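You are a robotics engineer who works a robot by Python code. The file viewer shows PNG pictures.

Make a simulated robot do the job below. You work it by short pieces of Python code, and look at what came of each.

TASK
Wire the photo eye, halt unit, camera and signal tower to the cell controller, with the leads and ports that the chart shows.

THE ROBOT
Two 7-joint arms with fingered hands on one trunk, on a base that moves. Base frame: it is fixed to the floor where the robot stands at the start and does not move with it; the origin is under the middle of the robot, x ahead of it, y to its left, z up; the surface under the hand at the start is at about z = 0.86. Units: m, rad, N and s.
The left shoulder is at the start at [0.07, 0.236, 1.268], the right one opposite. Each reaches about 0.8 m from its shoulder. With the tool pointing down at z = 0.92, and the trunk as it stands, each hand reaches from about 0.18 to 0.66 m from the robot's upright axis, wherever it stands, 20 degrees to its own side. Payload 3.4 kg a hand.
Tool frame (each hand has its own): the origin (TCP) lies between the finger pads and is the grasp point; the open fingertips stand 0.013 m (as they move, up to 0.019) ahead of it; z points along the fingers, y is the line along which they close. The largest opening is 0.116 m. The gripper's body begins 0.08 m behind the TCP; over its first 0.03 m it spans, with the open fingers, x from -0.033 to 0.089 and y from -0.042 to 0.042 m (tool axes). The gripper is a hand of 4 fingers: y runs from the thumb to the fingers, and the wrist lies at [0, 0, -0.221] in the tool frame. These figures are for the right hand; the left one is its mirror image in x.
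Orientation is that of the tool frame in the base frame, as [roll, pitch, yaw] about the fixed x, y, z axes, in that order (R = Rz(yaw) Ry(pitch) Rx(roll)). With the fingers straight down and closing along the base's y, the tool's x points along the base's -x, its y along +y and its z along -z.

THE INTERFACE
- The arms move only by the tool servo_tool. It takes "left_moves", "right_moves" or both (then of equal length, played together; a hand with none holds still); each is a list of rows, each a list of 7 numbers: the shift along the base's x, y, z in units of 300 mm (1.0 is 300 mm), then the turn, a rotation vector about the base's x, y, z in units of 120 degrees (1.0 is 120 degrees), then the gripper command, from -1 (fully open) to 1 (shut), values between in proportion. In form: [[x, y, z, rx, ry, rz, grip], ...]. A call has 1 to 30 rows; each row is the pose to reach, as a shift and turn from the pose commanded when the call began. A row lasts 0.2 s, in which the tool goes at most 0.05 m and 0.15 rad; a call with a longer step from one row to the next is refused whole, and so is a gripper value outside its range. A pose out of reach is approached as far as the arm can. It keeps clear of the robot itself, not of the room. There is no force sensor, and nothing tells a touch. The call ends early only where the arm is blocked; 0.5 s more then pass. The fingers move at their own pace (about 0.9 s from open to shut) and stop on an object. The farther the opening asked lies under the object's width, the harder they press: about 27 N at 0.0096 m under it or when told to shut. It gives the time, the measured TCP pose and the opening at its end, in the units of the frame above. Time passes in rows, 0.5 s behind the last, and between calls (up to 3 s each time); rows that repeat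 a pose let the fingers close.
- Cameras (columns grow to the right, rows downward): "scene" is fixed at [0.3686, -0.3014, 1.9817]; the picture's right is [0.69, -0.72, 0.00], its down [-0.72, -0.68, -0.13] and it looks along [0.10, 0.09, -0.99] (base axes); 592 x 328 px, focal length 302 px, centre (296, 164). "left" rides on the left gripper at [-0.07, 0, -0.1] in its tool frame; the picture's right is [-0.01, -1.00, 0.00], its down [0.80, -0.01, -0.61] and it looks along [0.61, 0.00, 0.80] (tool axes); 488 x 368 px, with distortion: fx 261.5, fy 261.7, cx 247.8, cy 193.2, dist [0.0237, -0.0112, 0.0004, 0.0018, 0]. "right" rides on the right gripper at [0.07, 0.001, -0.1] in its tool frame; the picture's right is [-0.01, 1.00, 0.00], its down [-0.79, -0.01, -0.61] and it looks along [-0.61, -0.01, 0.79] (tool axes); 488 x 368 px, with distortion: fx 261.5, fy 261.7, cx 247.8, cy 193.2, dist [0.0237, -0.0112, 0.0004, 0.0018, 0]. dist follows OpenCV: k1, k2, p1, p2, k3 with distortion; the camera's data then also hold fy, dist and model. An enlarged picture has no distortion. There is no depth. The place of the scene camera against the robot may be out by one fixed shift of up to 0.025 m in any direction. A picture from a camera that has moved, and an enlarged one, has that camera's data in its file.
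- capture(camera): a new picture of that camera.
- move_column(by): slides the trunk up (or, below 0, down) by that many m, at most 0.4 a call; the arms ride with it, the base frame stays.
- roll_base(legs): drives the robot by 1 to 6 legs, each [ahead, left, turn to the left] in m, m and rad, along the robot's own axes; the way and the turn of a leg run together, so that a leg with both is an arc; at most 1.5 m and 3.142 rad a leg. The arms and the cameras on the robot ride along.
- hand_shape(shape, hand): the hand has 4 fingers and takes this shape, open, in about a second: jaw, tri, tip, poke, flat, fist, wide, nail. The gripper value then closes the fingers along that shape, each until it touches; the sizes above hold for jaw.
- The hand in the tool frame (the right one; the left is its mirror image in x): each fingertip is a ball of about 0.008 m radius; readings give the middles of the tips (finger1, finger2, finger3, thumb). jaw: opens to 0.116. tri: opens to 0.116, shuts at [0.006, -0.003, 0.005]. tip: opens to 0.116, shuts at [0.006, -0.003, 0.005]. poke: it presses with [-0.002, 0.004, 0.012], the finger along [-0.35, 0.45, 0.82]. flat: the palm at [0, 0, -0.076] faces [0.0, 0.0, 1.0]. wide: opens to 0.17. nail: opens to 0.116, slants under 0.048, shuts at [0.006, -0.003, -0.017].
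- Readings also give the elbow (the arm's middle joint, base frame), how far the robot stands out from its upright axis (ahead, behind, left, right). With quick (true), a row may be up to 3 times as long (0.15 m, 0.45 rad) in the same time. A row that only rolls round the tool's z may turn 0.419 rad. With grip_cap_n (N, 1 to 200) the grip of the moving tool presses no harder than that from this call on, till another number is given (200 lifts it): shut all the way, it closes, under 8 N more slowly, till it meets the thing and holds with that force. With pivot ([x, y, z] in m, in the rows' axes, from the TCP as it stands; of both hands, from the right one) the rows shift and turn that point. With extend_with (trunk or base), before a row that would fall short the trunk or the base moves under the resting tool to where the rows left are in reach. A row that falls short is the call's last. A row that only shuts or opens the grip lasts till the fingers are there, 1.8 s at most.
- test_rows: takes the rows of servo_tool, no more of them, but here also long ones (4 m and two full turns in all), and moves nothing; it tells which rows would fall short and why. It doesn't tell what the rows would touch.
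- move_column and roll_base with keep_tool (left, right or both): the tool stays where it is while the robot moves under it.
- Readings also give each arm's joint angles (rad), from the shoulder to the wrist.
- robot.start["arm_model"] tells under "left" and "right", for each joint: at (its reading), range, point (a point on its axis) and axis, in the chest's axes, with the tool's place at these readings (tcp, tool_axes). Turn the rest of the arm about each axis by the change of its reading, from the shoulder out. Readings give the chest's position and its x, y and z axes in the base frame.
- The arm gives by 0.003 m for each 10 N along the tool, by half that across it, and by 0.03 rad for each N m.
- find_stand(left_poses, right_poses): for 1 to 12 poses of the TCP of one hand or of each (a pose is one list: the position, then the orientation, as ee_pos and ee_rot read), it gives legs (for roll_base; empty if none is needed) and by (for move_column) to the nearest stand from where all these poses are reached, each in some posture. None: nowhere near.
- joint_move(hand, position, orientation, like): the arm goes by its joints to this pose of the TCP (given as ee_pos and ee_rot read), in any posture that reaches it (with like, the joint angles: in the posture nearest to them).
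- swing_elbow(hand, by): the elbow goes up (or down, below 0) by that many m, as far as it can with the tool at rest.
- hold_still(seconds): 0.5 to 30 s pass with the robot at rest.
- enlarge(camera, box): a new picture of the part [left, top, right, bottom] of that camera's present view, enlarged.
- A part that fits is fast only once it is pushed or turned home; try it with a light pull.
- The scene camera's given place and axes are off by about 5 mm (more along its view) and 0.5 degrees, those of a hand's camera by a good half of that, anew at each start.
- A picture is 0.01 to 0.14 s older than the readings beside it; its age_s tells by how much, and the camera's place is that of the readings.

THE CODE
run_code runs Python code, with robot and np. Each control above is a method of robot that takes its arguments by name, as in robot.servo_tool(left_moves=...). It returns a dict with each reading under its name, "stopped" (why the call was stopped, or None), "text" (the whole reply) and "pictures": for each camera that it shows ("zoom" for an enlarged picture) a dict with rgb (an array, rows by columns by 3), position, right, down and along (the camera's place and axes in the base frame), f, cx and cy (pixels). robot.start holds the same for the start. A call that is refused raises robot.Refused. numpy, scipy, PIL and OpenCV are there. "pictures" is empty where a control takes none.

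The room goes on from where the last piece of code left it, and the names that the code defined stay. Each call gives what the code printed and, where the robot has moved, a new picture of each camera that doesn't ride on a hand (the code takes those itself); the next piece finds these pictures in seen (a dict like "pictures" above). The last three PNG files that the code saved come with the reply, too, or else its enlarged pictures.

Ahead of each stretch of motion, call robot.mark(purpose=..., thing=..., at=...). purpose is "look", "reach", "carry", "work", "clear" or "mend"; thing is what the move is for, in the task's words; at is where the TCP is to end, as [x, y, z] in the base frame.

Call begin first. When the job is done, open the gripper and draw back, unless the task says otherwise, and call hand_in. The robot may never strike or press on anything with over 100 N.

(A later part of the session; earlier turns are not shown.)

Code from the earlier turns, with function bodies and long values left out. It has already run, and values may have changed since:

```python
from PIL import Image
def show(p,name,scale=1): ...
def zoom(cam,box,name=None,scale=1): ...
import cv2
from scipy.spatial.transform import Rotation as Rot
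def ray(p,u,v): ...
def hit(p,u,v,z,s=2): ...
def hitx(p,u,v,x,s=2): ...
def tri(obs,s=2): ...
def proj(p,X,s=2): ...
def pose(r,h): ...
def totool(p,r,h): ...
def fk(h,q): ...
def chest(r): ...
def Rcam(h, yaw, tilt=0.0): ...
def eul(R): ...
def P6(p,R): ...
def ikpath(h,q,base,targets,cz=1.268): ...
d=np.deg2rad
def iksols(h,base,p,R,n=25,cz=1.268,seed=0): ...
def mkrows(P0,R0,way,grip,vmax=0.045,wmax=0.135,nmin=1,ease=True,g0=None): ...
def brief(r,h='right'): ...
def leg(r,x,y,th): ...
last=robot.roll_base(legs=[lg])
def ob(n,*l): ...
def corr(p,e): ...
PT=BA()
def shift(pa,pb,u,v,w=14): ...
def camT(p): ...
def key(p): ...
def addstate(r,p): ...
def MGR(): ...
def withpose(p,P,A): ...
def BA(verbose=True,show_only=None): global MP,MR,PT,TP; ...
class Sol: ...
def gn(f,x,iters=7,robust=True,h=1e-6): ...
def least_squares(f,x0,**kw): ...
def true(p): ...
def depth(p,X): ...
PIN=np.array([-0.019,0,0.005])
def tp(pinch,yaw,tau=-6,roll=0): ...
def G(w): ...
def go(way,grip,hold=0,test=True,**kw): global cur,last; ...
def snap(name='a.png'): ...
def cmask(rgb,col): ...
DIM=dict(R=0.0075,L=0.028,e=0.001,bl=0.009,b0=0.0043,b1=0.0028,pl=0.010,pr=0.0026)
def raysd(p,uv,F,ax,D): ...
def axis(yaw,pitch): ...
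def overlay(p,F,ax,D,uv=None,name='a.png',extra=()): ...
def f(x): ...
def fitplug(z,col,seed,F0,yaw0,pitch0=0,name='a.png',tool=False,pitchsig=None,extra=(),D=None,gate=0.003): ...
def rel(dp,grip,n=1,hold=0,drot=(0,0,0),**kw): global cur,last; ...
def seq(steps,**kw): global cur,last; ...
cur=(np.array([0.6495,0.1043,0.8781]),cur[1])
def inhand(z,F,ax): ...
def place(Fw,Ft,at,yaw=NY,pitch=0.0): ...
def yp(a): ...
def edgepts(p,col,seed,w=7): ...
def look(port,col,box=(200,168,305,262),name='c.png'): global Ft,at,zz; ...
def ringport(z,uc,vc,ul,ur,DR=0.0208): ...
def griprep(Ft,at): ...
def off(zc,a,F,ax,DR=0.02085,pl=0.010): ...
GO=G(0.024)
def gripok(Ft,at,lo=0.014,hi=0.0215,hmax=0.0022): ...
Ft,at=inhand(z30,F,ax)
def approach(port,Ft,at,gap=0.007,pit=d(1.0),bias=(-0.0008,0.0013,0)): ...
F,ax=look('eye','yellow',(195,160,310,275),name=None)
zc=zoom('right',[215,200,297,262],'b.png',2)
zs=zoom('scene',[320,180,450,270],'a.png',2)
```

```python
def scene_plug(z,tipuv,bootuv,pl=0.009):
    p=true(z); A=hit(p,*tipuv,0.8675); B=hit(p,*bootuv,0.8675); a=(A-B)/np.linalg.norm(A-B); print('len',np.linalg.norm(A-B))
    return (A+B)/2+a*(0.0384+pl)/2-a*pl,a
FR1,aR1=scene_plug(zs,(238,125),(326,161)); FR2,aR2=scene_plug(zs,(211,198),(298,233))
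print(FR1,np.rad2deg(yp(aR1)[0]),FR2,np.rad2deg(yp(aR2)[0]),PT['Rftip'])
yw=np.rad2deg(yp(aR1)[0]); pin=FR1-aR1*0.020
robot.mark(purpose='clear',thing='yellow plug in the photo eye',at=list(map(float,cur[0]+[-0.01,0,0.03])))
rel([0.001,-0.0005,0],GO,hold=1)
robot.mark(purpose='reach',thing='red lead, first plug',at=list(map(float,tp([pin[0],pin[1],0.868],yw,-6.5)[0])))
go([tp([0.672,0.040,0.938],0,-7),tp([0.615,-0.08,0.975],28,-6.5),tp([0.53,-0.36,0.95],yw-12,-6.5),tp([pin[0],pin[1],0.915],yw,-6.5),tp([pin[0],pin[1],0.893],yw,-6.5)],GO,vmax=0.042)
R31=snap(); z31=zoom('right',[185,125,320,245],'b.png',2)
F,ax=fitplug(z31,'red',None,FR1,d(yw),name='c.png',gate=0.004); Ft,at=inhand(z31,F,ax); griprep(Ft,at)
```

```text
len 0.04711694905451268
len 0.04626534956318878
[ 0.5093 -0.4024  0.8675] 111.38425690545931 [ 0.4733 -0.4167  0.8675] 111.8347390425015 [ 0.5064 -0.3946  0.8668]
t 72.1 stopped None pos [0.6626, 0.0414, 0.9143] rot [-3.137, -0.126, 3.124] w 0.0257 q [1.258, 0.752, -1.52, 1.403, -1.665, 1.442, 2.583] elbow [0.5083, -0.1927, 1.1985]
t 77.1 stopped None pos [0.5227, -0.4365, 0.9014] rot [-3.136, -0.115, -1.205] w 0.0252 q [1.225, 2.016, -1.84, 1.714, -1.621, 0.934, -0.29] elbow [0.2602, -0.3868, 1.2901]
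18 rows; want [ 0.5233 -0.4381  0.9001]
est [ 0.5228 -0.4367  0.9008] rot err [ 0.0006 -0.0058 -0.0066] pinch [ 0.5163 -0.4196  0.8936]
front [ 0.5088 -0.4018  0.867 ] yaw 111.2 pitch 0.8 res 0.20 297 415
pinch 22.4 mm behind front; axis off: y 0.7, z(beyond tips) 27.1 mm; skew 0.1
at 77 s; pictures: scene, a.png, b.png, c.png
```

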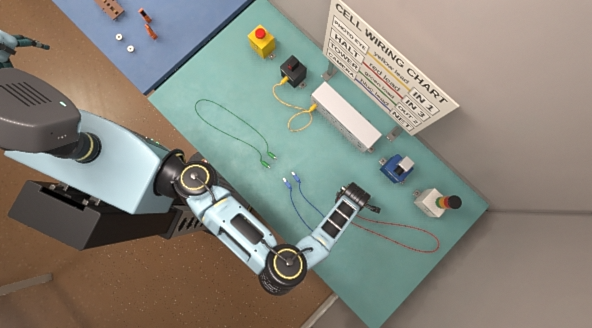

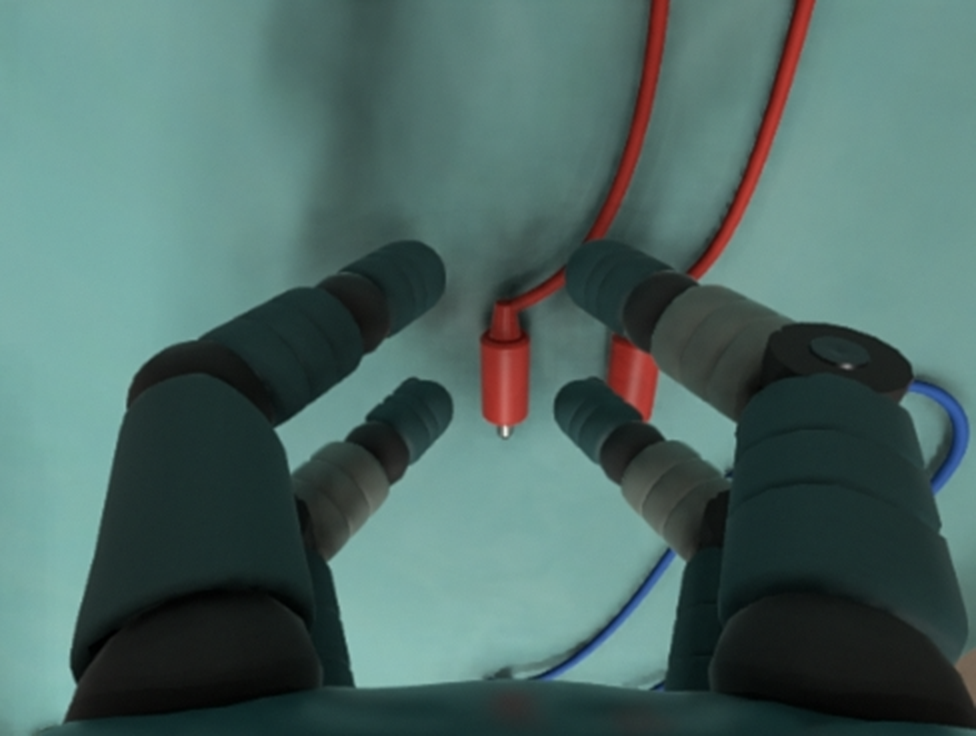

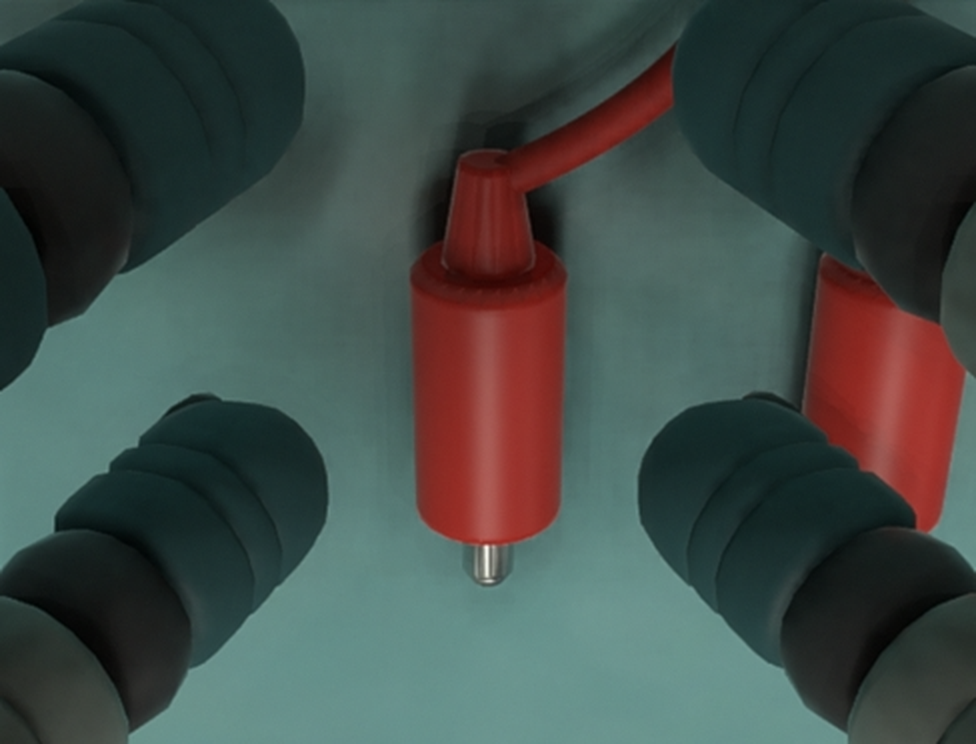

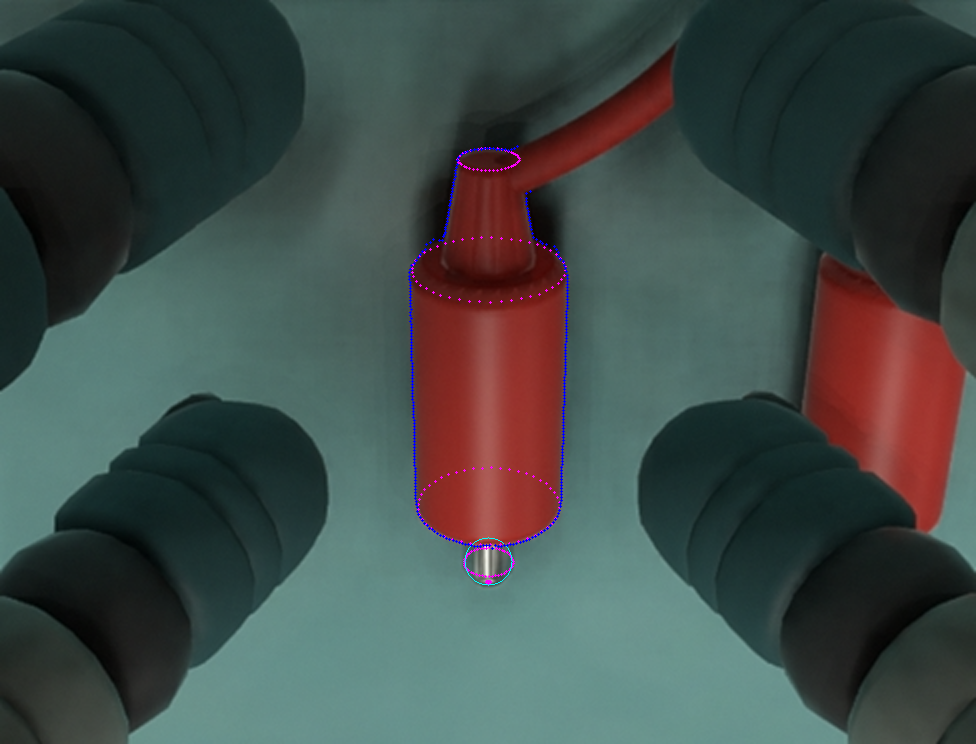

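```python
def cmdpinch(): return cur[0]+cur[1]@PIN
def descend(z,F,ax,col,back=0.020,tau=-6.5,zc=0.8666,g=None,dyaw=0.0):
    global Ft,at
    P,R=TP[key(z)]; e=P+R@PIN-cmdpinch(); ey=np.rad2deg(Rot.from_matrix(R@cur[1].T).as_rotvec()[2])
    a=np.array([ax[0],ax[1],0]); a/=np.linalg.norm(a); w=F-a*back-0.7*e; yw=np.rad2deg(yp(ax)[0])-ey+dyaw
    go([tp([w[0],w[1],zc],yw,tau)],g or GO,vmax=0.012)
    snap(None); z1=zoom('right',[190,140,315,260],'a.png',2); P1,R1=TP[key(z1)]
    F,ax=fitplug(z1,col,None,F,*yp(ax),name=None,gate=0.002); Ft,at=inhand(z1,F,ax); griprep(Ft,at)
    if not gripok(Ft,at,lo=0.0175,hi=0.0228,hmax=0.0026): print('NOT OK'); return False
    rel([0,0,0],1,hold=1)
    snap(None); z2=zoom('right',[195,155,310,267],'b.png',2); P,R=TP[key(z2)]
    F,ax=fitplug(z2,col,None,P+R@Ft,*yp(R@at),name='c.png',gate=0.003); Ft,at=inhand(z2,F,ax); griprep(Ft,at); return True
descend(z31,F,ax,'red')
```

```text
t 78.2 stopped None pos [0.523, -0.4408, 0.8766] rot [-3.136, -0.113, -1.205] w 0.0253 q [1.211, 1.958, -1.904, 1.658, -1.607, 0.855, -0.288] elbow [0.2762, -0.3872, 1.2825]
4 rows; want [ 0.523  -0.4385  0.8737]
est [ 0.5236 -0.4398  0.8762] rot err [ 0.002  -0.0059 -0.0093] pinch [ 0.517  -0.4227  0.8691]
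front [ 0.5084 -0.4027  0.8669] yaw 111.3 pitch 0.9 res 0.26 340 481
pinch 22.0 mm behind front; axis off: y 0.8, z(beyond tips) 2.5 mm; skew 0.3
t 80.0 stopped None pos [0.5227, -0.4403, 0.8764] rot [-3.136, -0.113, -1.205] w 0.0023 q [1.211, 1.958, -1.904, 1.658, -1.606, 0.853, -0.29] elbow [0.2762, -0.3872, 1.2825]
est [ 0.5232 -0.4393  0.876 ] rot err [ 0.0026 -0.0056 -0.0092] pinch [ 0.5167 -0.4222  0.8689]
front [ 0.5077 -0.4016  0.867 ] yaw 112.0 pitch 0.6 res 0.34 259 451
pinch 22.7 mm behind front; axis off: y 0.7, z(beyond tips) 2.1 mm; skew 1.0
at 80 s; pictures: scene, a.png, b.png, c.png
```

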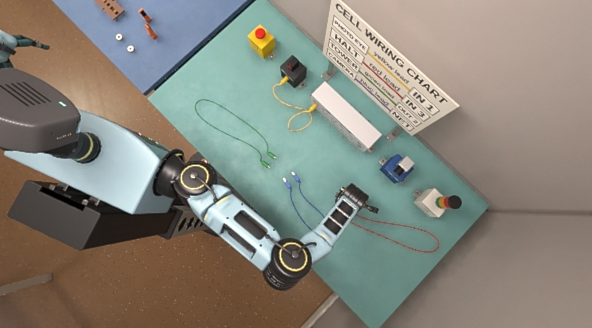

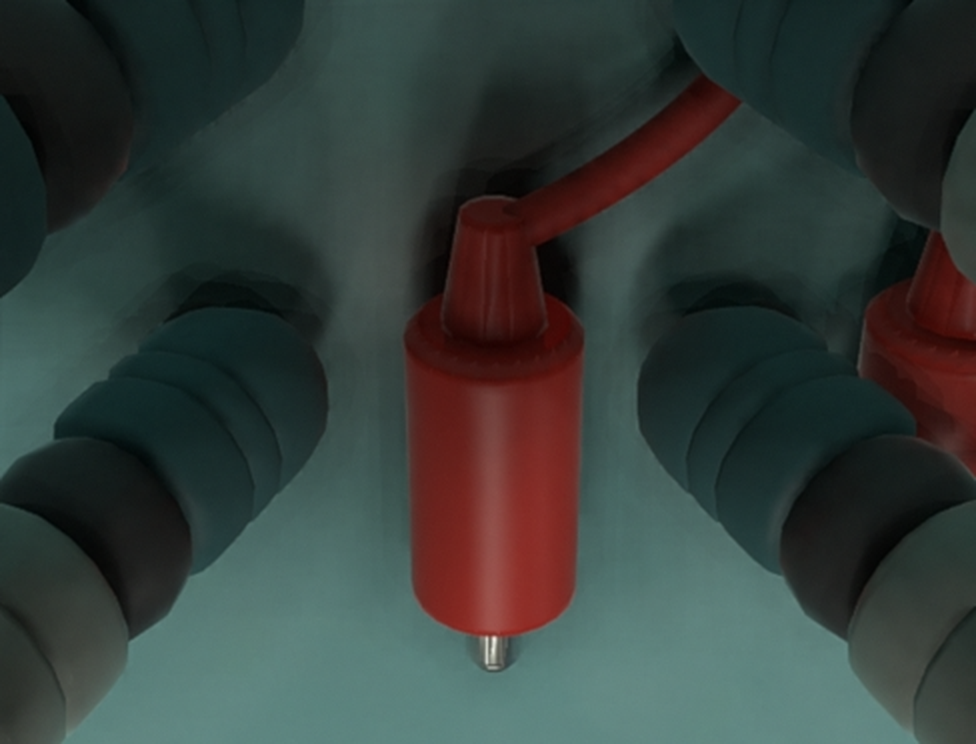

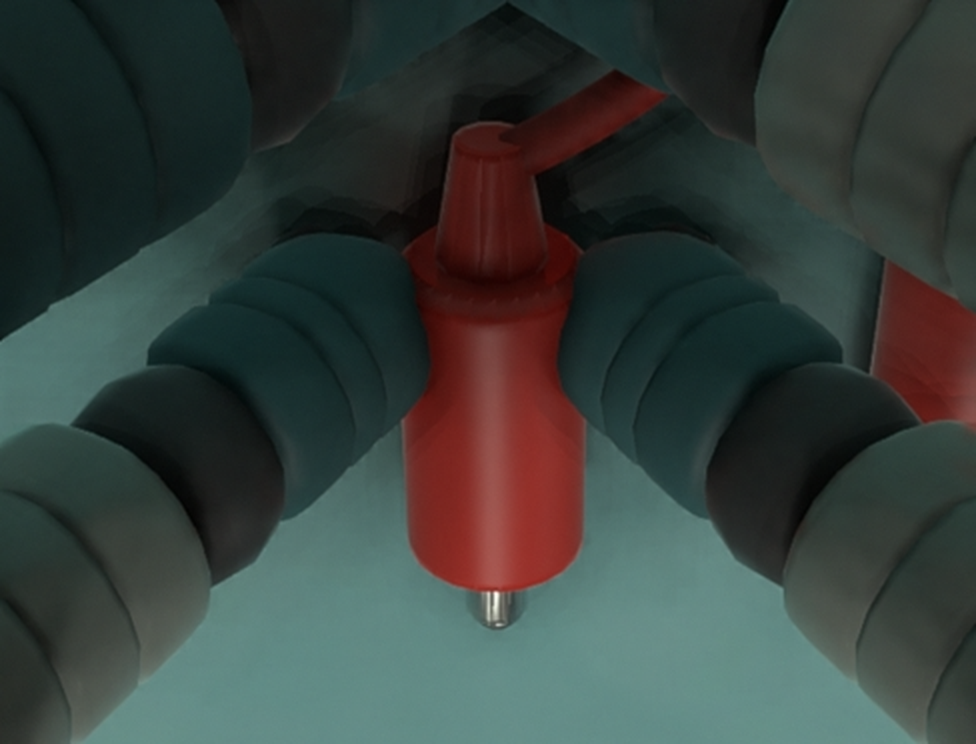

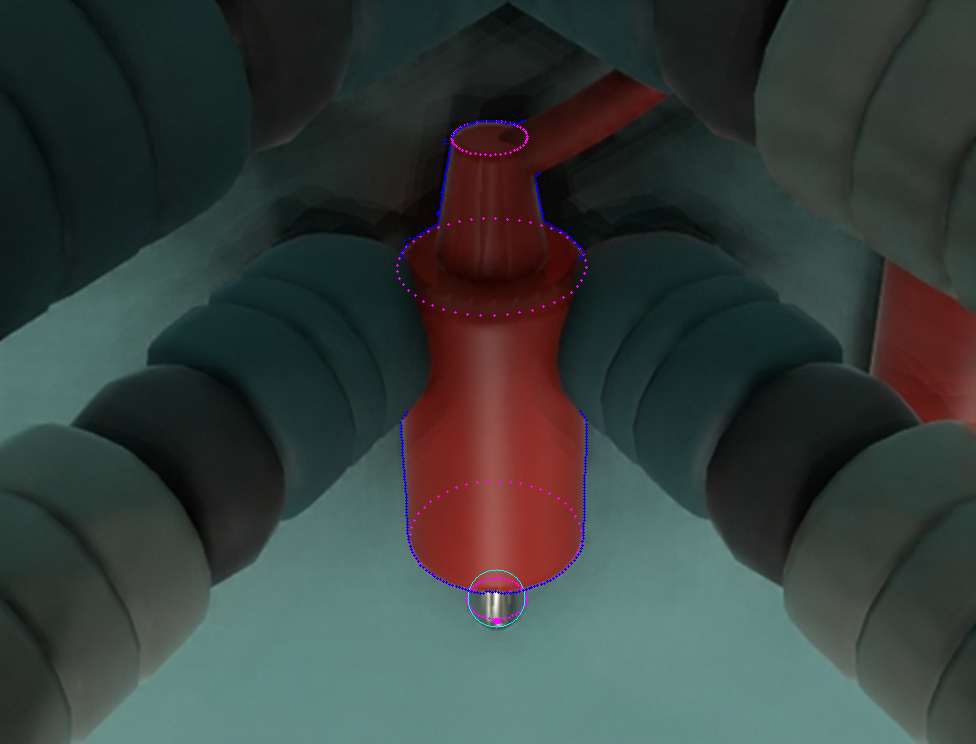

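```python
pn=cmdpinch()
robot.mark(purpose='carry',thing='red lead to IN 3',at=list(map(float,place(PT['IN3'],Ft,at)[0])))
go([tp(pn+[0.002,0.004,0.022],109,-6.5),tp([0.565,-0.30,0.915],58,-6.5)]+approach('IN3',Ft,at,pit=0.0),1,vmax=0.035)
F,ax=look('IN3','red',(195,165,310,285)); griprep(Ft,at)
zc=zoom('right',[215,220,297,282],'b.png',2)
```

```text
t 85.0 stopped None pos [0.6387, -0.1921, 0.9166] rot [-3.136, -0.124, 3.094] w 0.0023 q [1.323, 1.382, -1.689, 1.634, -1.571, 1.316, 2.213] elbow [0.4147, -0.3328, 1.2453]
17 rows; want [ 0.6388 -0.1938  0.9144]
est [ 0.6387 -0.1923  0.9166] rot err [-0.0071  0.0005 -0.0075] pinch [ 0.6569 -0.1932  0.9093]
front [ 0.6811 -0.1934  0.9041] yaw -1.8 pitch 2.9 res 0.34 224 384
in hand [-0.0436  0.001   0.0072] [-0.9847  0.0149 -0.1736] tip [ 0.69   -0.1937  0.9046] port [ 0.6963 -0.196   0.905 ]
pinch 25.0 mm behind front; axis off: y 0.6, z(beyond tips) 6.6 mm; skew 0.9
at 85 s; pictures: scene, c.png, b.png
```

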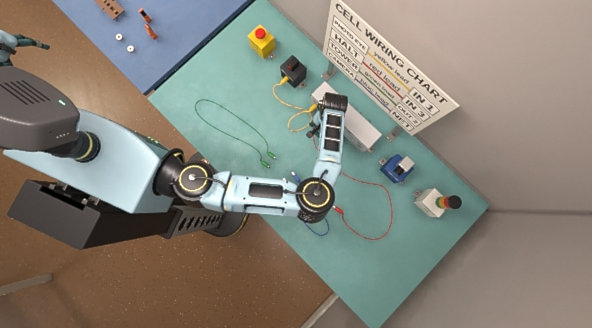

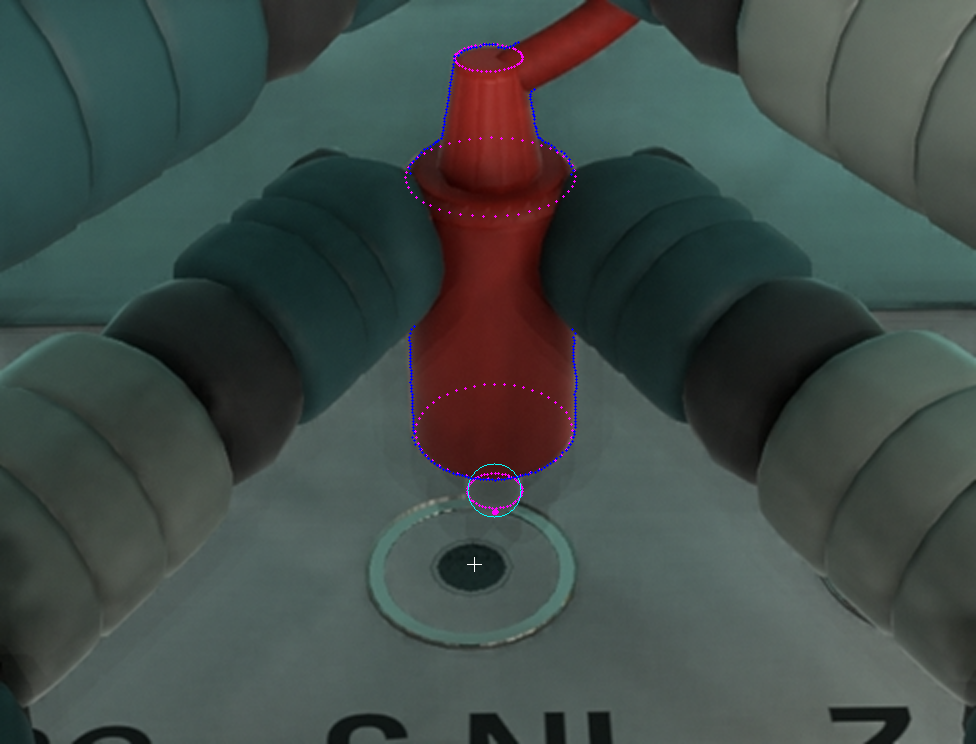

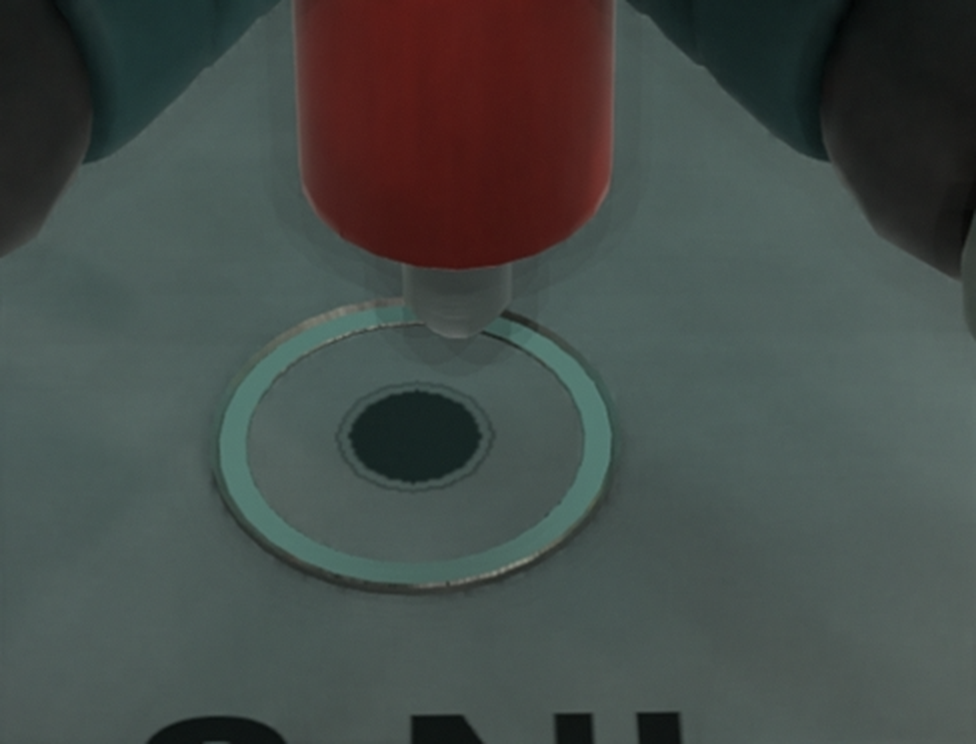

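```python
z32=zoom('right',[200,168,305,253],'a.png',2); P,R=TP[key(z32)]; print(last['right_fingertips'])
F,ax=fitplug(z32,'red',None,P+R@np.array([-0.0425,0.001,0.0055]),*yp(R@np.array([-0.99,0.015,-0.13])),name='b.png'); Ft,at=inhand(z32,F,ax); griprep(Ft,at)
a=z32['rgb'].astype(int)
for v_ in (250,280): print(a[v_,183:196].tolist()); print(a[v_,298:311].tolist())
```

```text
[[0.0186, 0.0059, 0.0041], [-0.019, 0.0114, 0.005], [-0.019, -0.0107, 0.0039], [0.0183, -0.0033, 0.003]]
front [ 0.6805 -0.1934  0.9044] yaw -1.8 pitch 0.8 res 0.32 317 535
pinch 24.3 mm behind front; axis off: y 0.6, z(beyond tips) 5.3 mm; skew 0.8
[[80, 97, 93], [80, 96, 92], [81, 96, 93], [82, 94, 91], [93, 96, 92], [110, 99, 95], [105, 81, 77], [104, 73, 68], [103, 66, 61], [102, 61, 56], [102, 57, 52], [100, 52, 47], [99, 49, 43]]
[[99, 50, 45], [99, 51, 47], [101, 55, 50], [103, 60, 56], [107, 66, 61], [109, 73, 68], [115, 87, 82], [120, 107, 102], [99, 101, 96], [87, 100, 96], [85, 102, 99], [84, 101, 98], [83, 100, 96]]
[[83, 99, 96], [84, 100, 96], [82, 99, 95], [84, 100, 97], [85, 100, 97], [91, 100, 96], [103, 101, 96], [102, 85, 81], [96, 69, 65], [96, 64, 60], [95, 59, 55], [93, 54, 49], [93, 51, 46]]
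[[109, 51, 47], [113, 54, 49], [118, 58, 53], [122, 63, 58], [124, 68, 64], [123, 75, 71], [127, 94, 89], [106, 94, 89], [89, 93, 89], [85, 97, 94], [84, 99, 95], [83, 98, 94], [84, 99, 95]]
at 85 s; pictures: a.png, b.png
```

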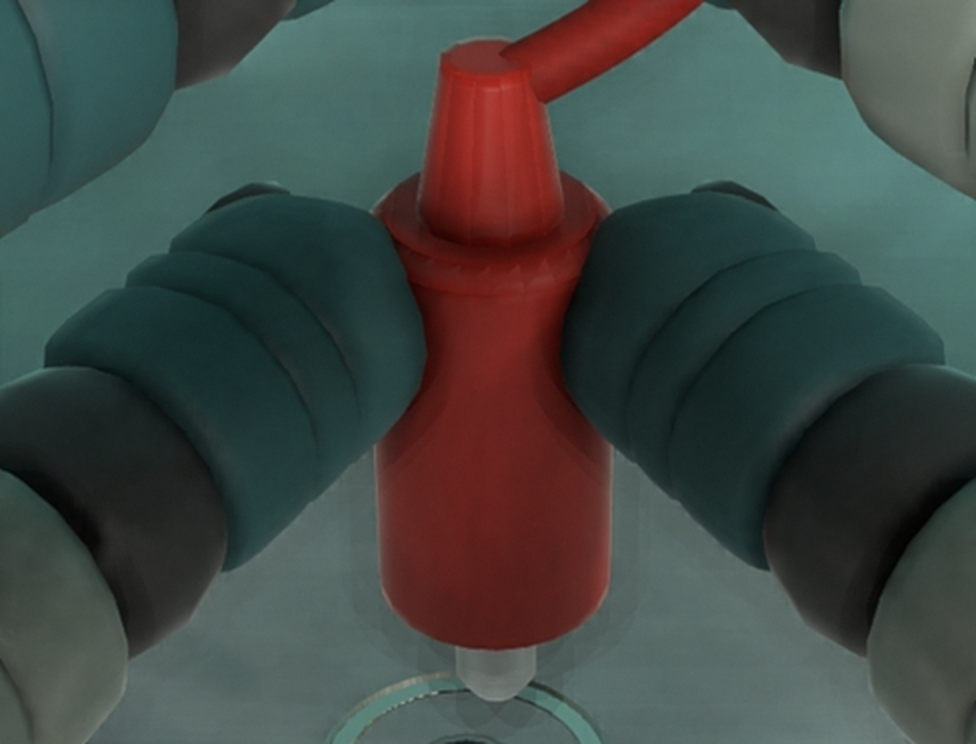

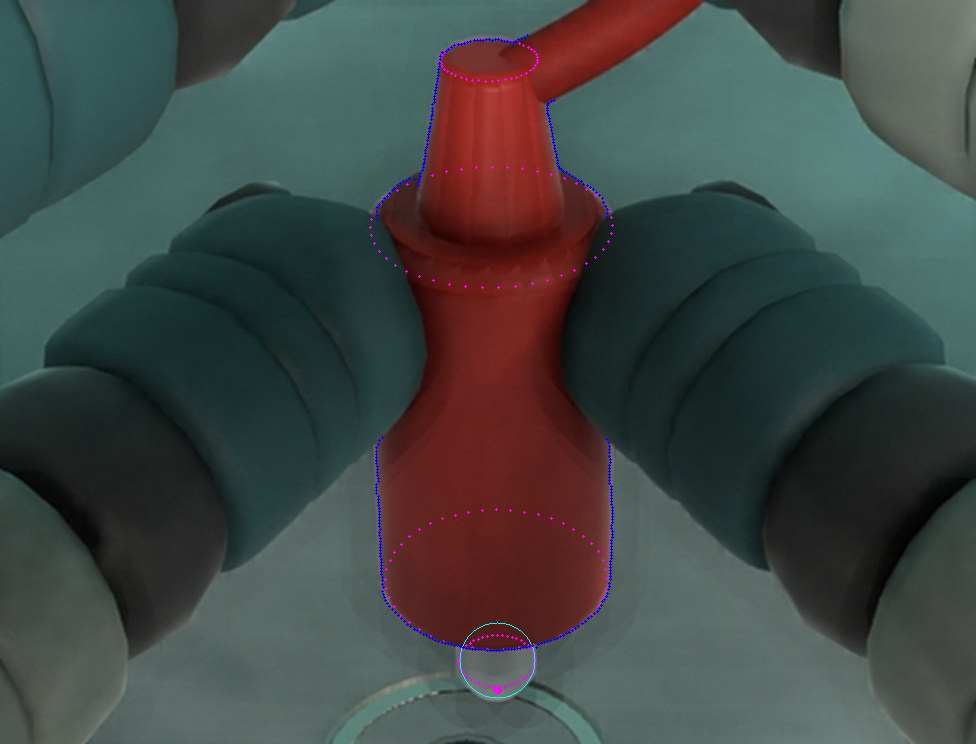

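```python
Ft=np.array([-0.0414,0.0009,0.0054]); at=np.array([-0.994,0.014,-0.108]); at/=np.linalg.norm(at)
def held(z):
    P,R=TP[key(z)]; return P+R@Ft,R@at
F,ax=held(zc); overlay(true(z32),F,ax,DIM,None,'a.png')
v=off(zc,(415,436,211,620),F,ax,DR=0.0210,pl=0.009); ob('IN3',('r',zc,415,436))
rel([v[0]-0.002,v[1],v[2]],1,n=2)
snap(None); zc=zoom('right',[215,212,297,274],'b.png',2)
```

```text
port [ 0.6971 -0.1963  0.9045] port-tip: gap 9.1 lat -2.4 up -1.5
t 86.0 stopped None pos [0.6454, -0.1949, 0.9141] rot [-3.135, -0.125, 3.095] w 0.0023 q [1.318, 1.363, -1.686, 1.59, -1.562, 1.314, 2.187] elbow [0.4227, -0.3308, 1.2431]
est [ 0.6459 -0.195   0.9135] rot err [-0.007   0.0022 -0.0062] pinch [ 0.6641 -0.1959  0.9062]
at 86 s; pictures: scene, a.png, b.png
```

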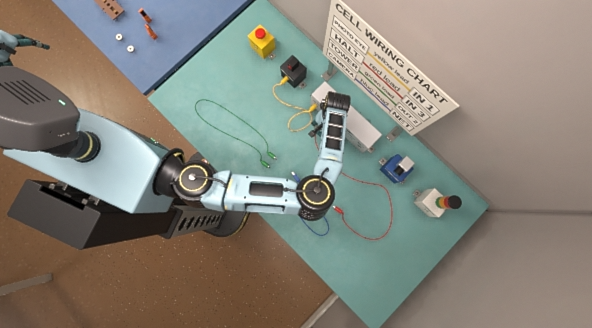

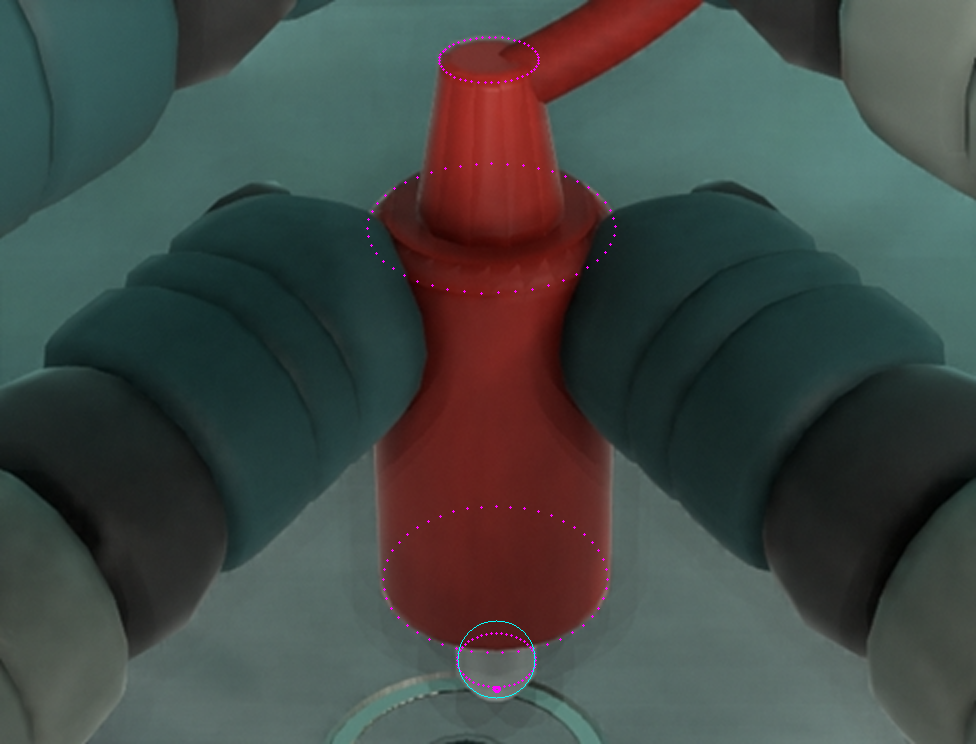

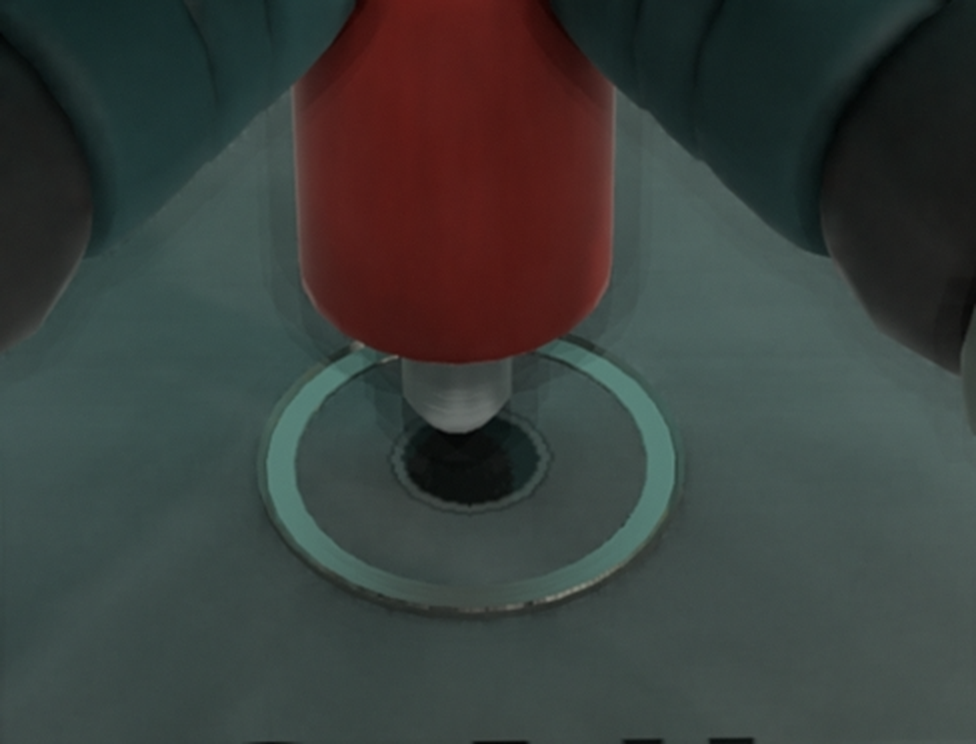

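```python
F,ax=held(zc); v=off(zc,(471,460,258,684),F,ax,DR=0.0210,pl=0.009); ob('IN3',('r',zc,471,460))
def enh(z,u,v,name='a.png',gain=4,w=50):
    a=z['rgb'][int(v/2)-w:int(v/2)+w,int(u/2)-w:int(u/2)+w].astype(float); a=cv2.GaussianBlur(a,(0,0),0.7)
    Image.fromarray(np.clip((a-a.min())*gain,0,255).astype(np.uint8)).resize((800,800),Image.BICUBIC).save(name)
enh(zc,471,460)
```

```text
port [ 0.6969 -0.1957  0.9042] port-tip: gap 1.6 lat 0.6 up 1.4
at 86 s; pictures: a.png
```

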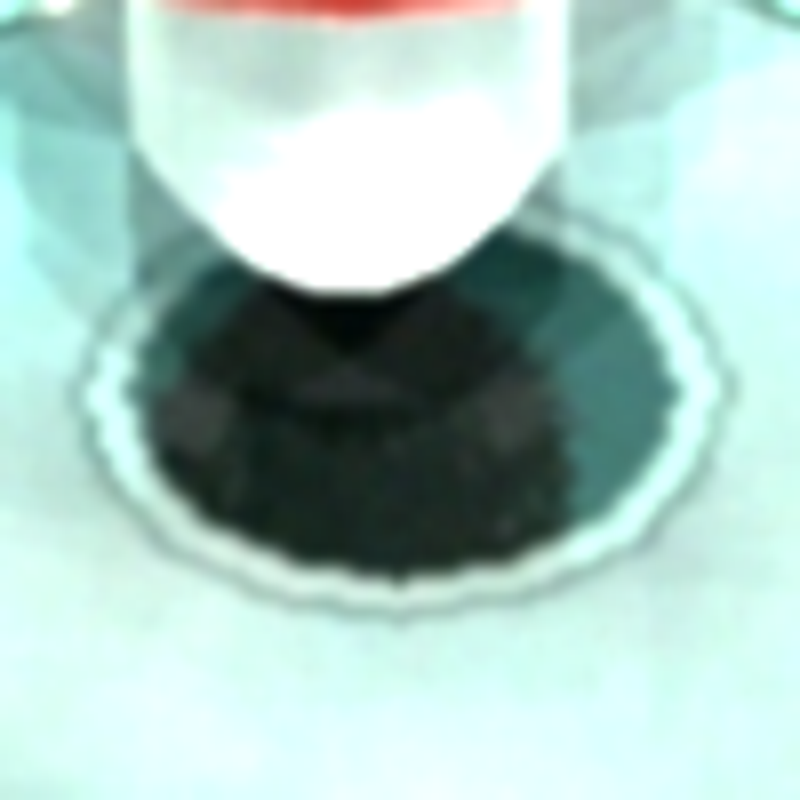

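```python
rel([0.0,0.0006,0.0017],1,n=1)
snap(None); zc=zoom('right',[215,212,297,274],'b.png',2); enh(zc,460,445)
```

```text
t 86.7 stopped None pos [0.6467, -0.1948, 0.9159] rot [-3.134, -0.123, 3.094] w 0.0023 q [1.319, 1.363, -1.684, 1.592, -1.564, 1.318, 2.187] elbow [0.4195, -0.3275, 1.2456]
est [ 0.6462 -0.1953  0.916 ] rot err [-0.0074  0.0014 -0.0066] pinch [ 0.6644 -0.1962  0.9086]
at 87 s; pictures: scene, b.png, a.png
```

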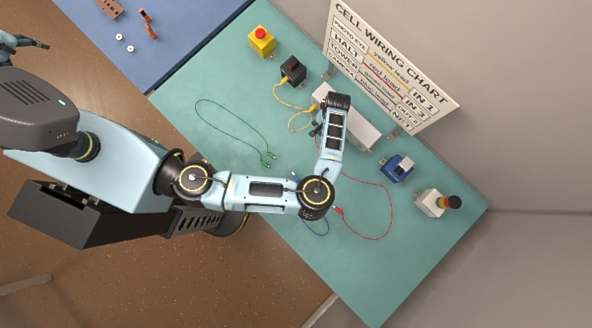

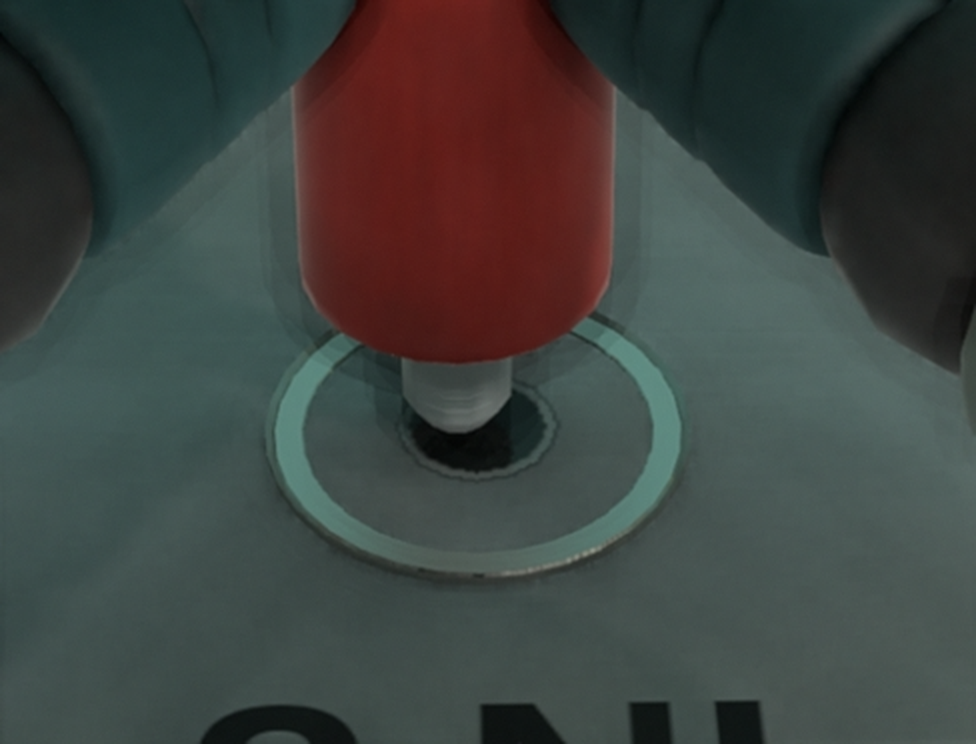

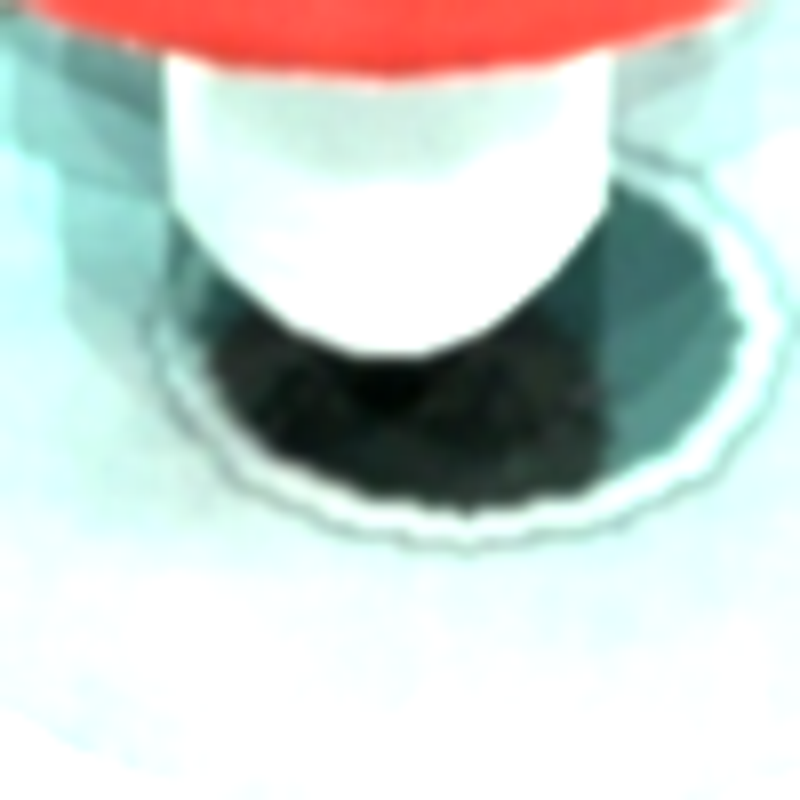

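```python
robot.mark(purpose='work',thing='press red plug into IN 3',at=list(map(float,cur[0]+[0.011,0.001,0])))
seq([([0.0003,0.0012,0],1),([0.002,0.0012,0],1),([0.0048,0.0011,0],1)])
snap(None); zc=zoom('right',[215,212,297,274],'b.png',2); zoom('right',[200,168,305,253],'a.png',2)
```

```text
t 87.7 stopped None pos [0.6499, -0.1947, 0.9143] rot [-3.134, -0.125, 3.094] w 0.0013 q [1.318, 1.346, -1.682, 1.566, -1.559, 1.318, 2.18] elbow [0.4229, -0.3265, 1.2405]
est [ 0.6499 -0.1943  0.9142] rot err [-0.0066  0.0022 -0.0074] pinch [ 0.6681 -0.1952  0.9069]
at 88 s; pictures: scene, b.png, a.png
```

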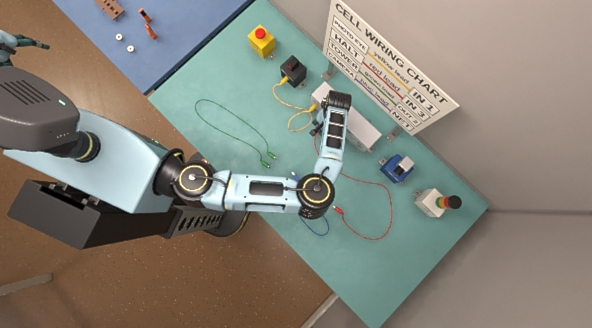

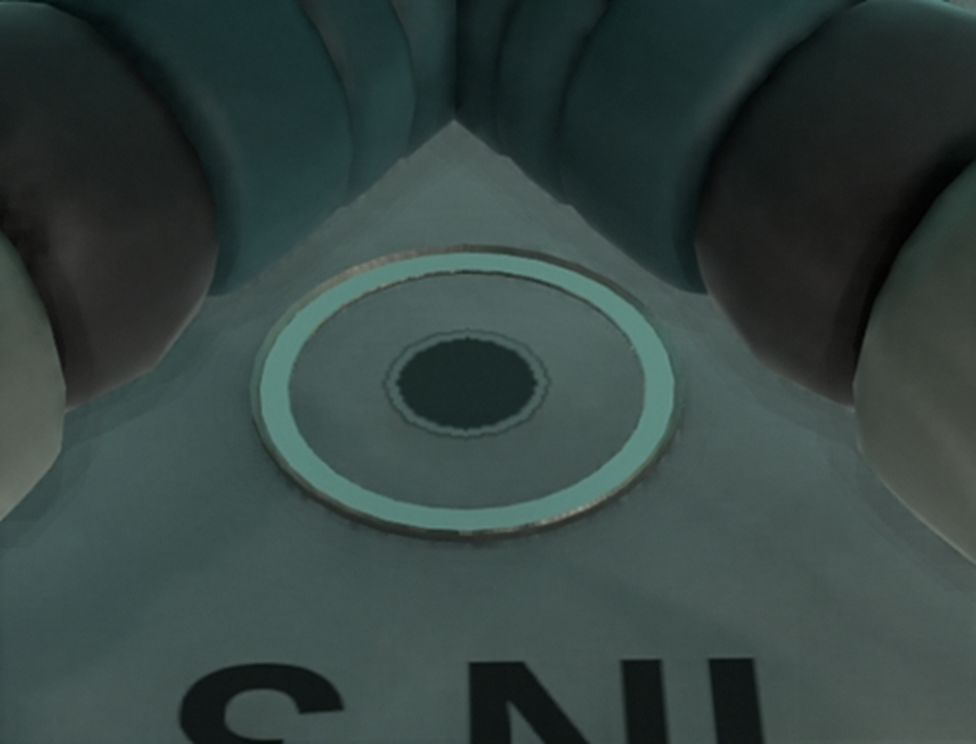

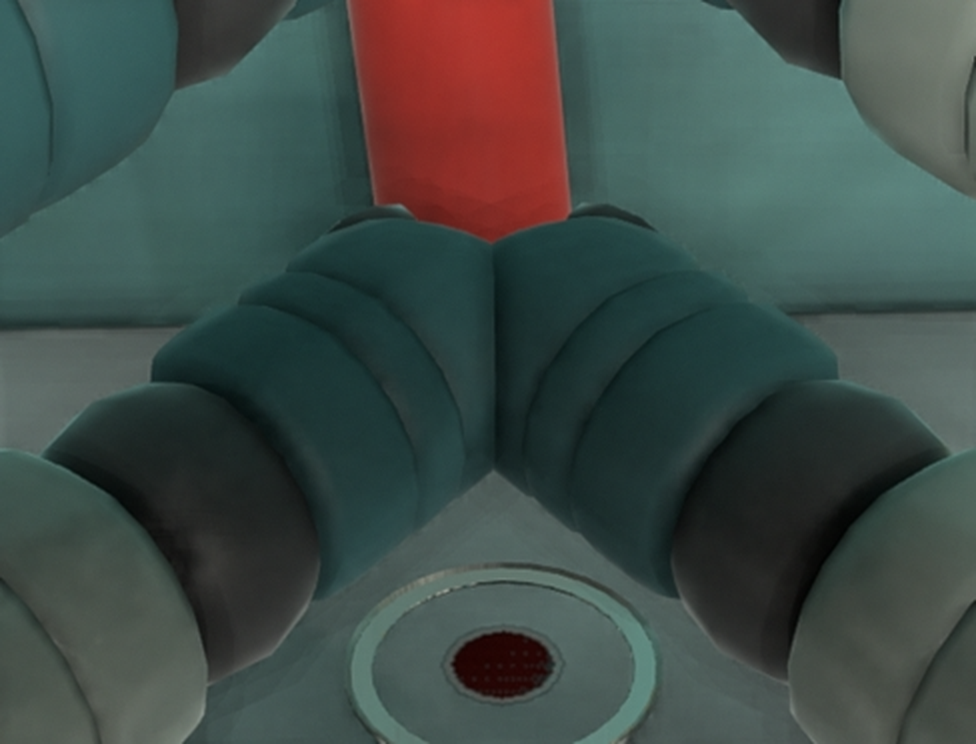

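```python
R33=robot.capture(camera='right')['pictures']['right']; show(R33,'a.png',2)
z33=zoom('right',[175,110,335,235],'b.png',2)
zs=zoom('scene',[290,110,410,250],'c.png',2)
```

```text
at 88 s; pictures: a.png, b.png, c.png
```

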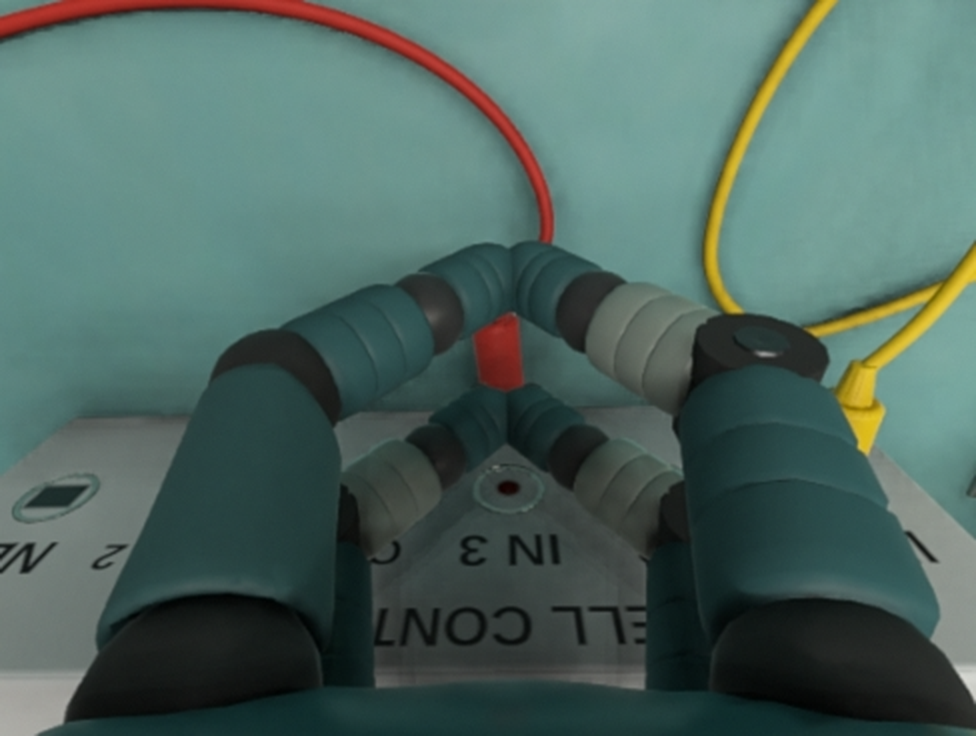

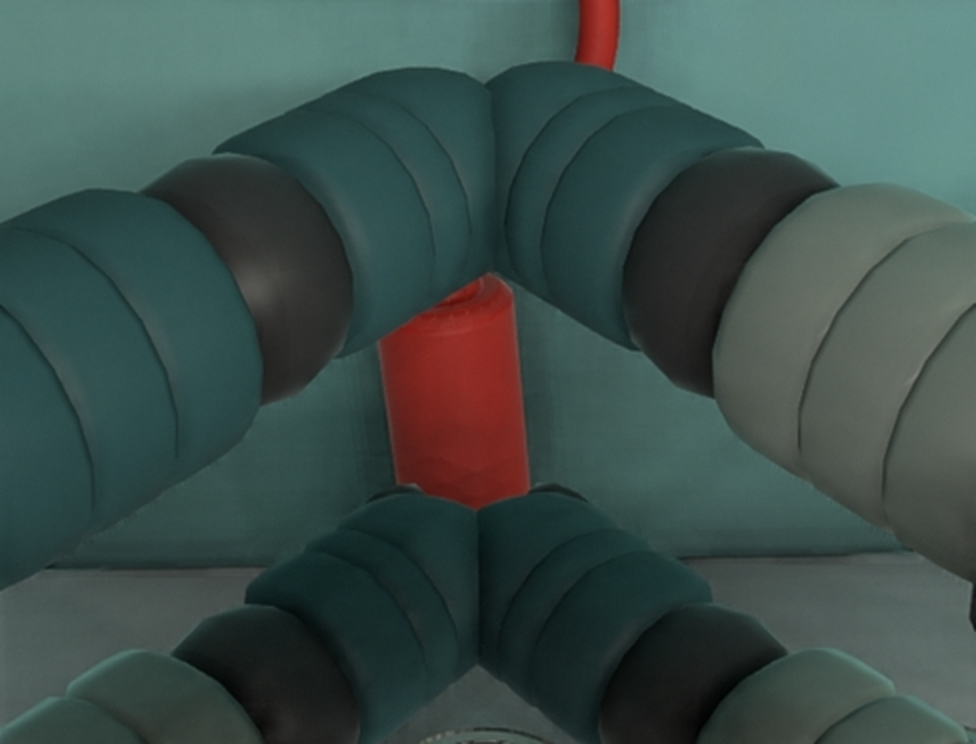

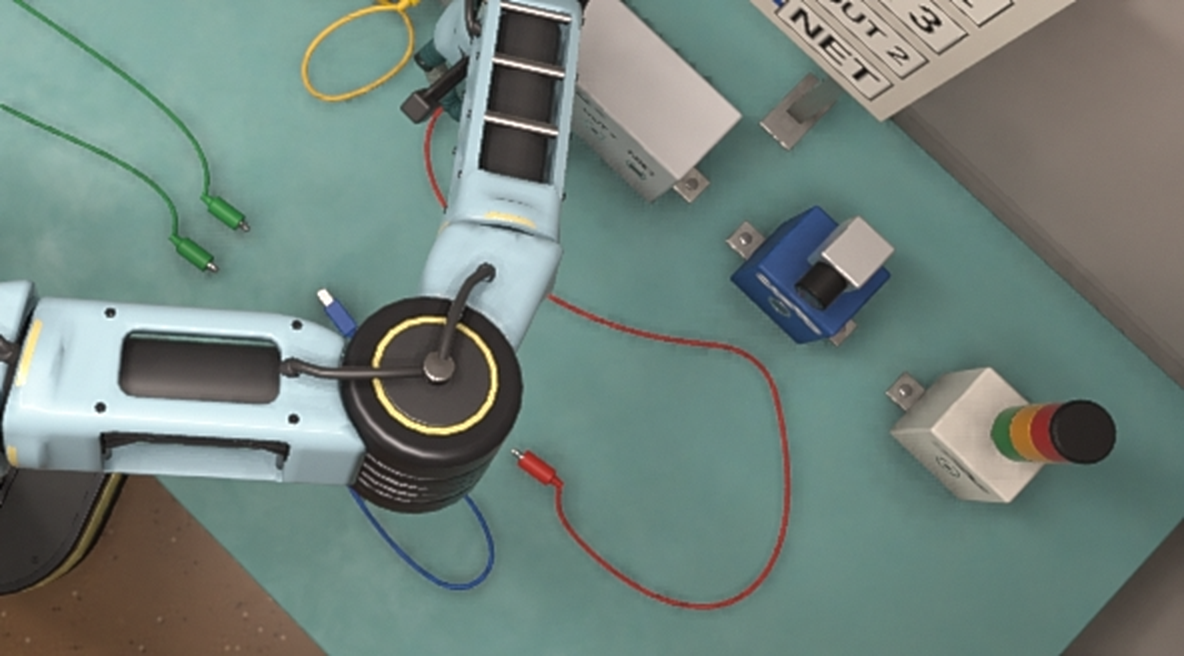

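```python
p=true(z33); B=hit(p,447,305,0.8675); A=hit(p,463,485,0.8675); a=(A-B)/np.linalg.norm(A-B); F0=B+a*0.0275; yw=np.rad2deg(yp(a)[0]); print(F0,yw)
pin=F0-a*0.018
robot.mark(purpose='mend',thing='red plug that slipped from the fingers',at=list(map(float,tp([pin[0],pin[1],0.868],yw,-6.5)[0])))
go([tp([pin[0]-0.001,pin[1],0.902],yw,-6.5)],GO,vmax=0.012,nmin=2)
go([tp([pin[0]-0.001,pin[1]+0.001,0.887],yw,-6.5)],GO,vmax=0.012)
R34=snap(); z34=zoom('right',[185,125,320,245],'b.png',2)
F,ax=fitplug(z34,'red',None,F0,d(yw),name='c.png',gate=0.003); Ft,at=inhand(z34,F,ax); griprep(Ft,at)
```

```text
[ 0.6879 -0.1964  0.8675] 1.6524377398296173
t 88.7 stopped None pos [0.6507, -0.1971, 0.9086] rot [-3.131, -0.117, -3.12] w 0.0241 q [1.306, 1.344, -1.686, 1.566, -1.576, 1.3, 2.115] elbow [0.4273, -0.3297, 1.2409]
2 rows; want [ 0.6506 -0.1975  0.9091]
t 89.6 stopped None pos [0.6514, -0.1965, 0.8947] rot [-3.131, -0.117, -3.12] w 0.0246 q [1.279, 1.325, -1.695, 1.541, -1.578, 1.265, 2.112] elbow [0.4281, -0.3227, 1.2379]
2 rows; want [ 0.6506 -0.1965  0.8941]
est [ 0.6511 -0.1962  0.8941] rot err [-0.0099  0.0041 -0.0052] pinch [ 0.6694 -0.1958  0.8869]
front [ 0.6878 -0.1959  0.8674] yaw 3.1 pitch -0.3 res 0.20 310 459
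pinch 20.8 mm behind front; axis off: y -0.9, z(beyond tips) 19.6 mm; skew 1.7
at 90 s; pictures: scene, a.png, b.png, c.png
```

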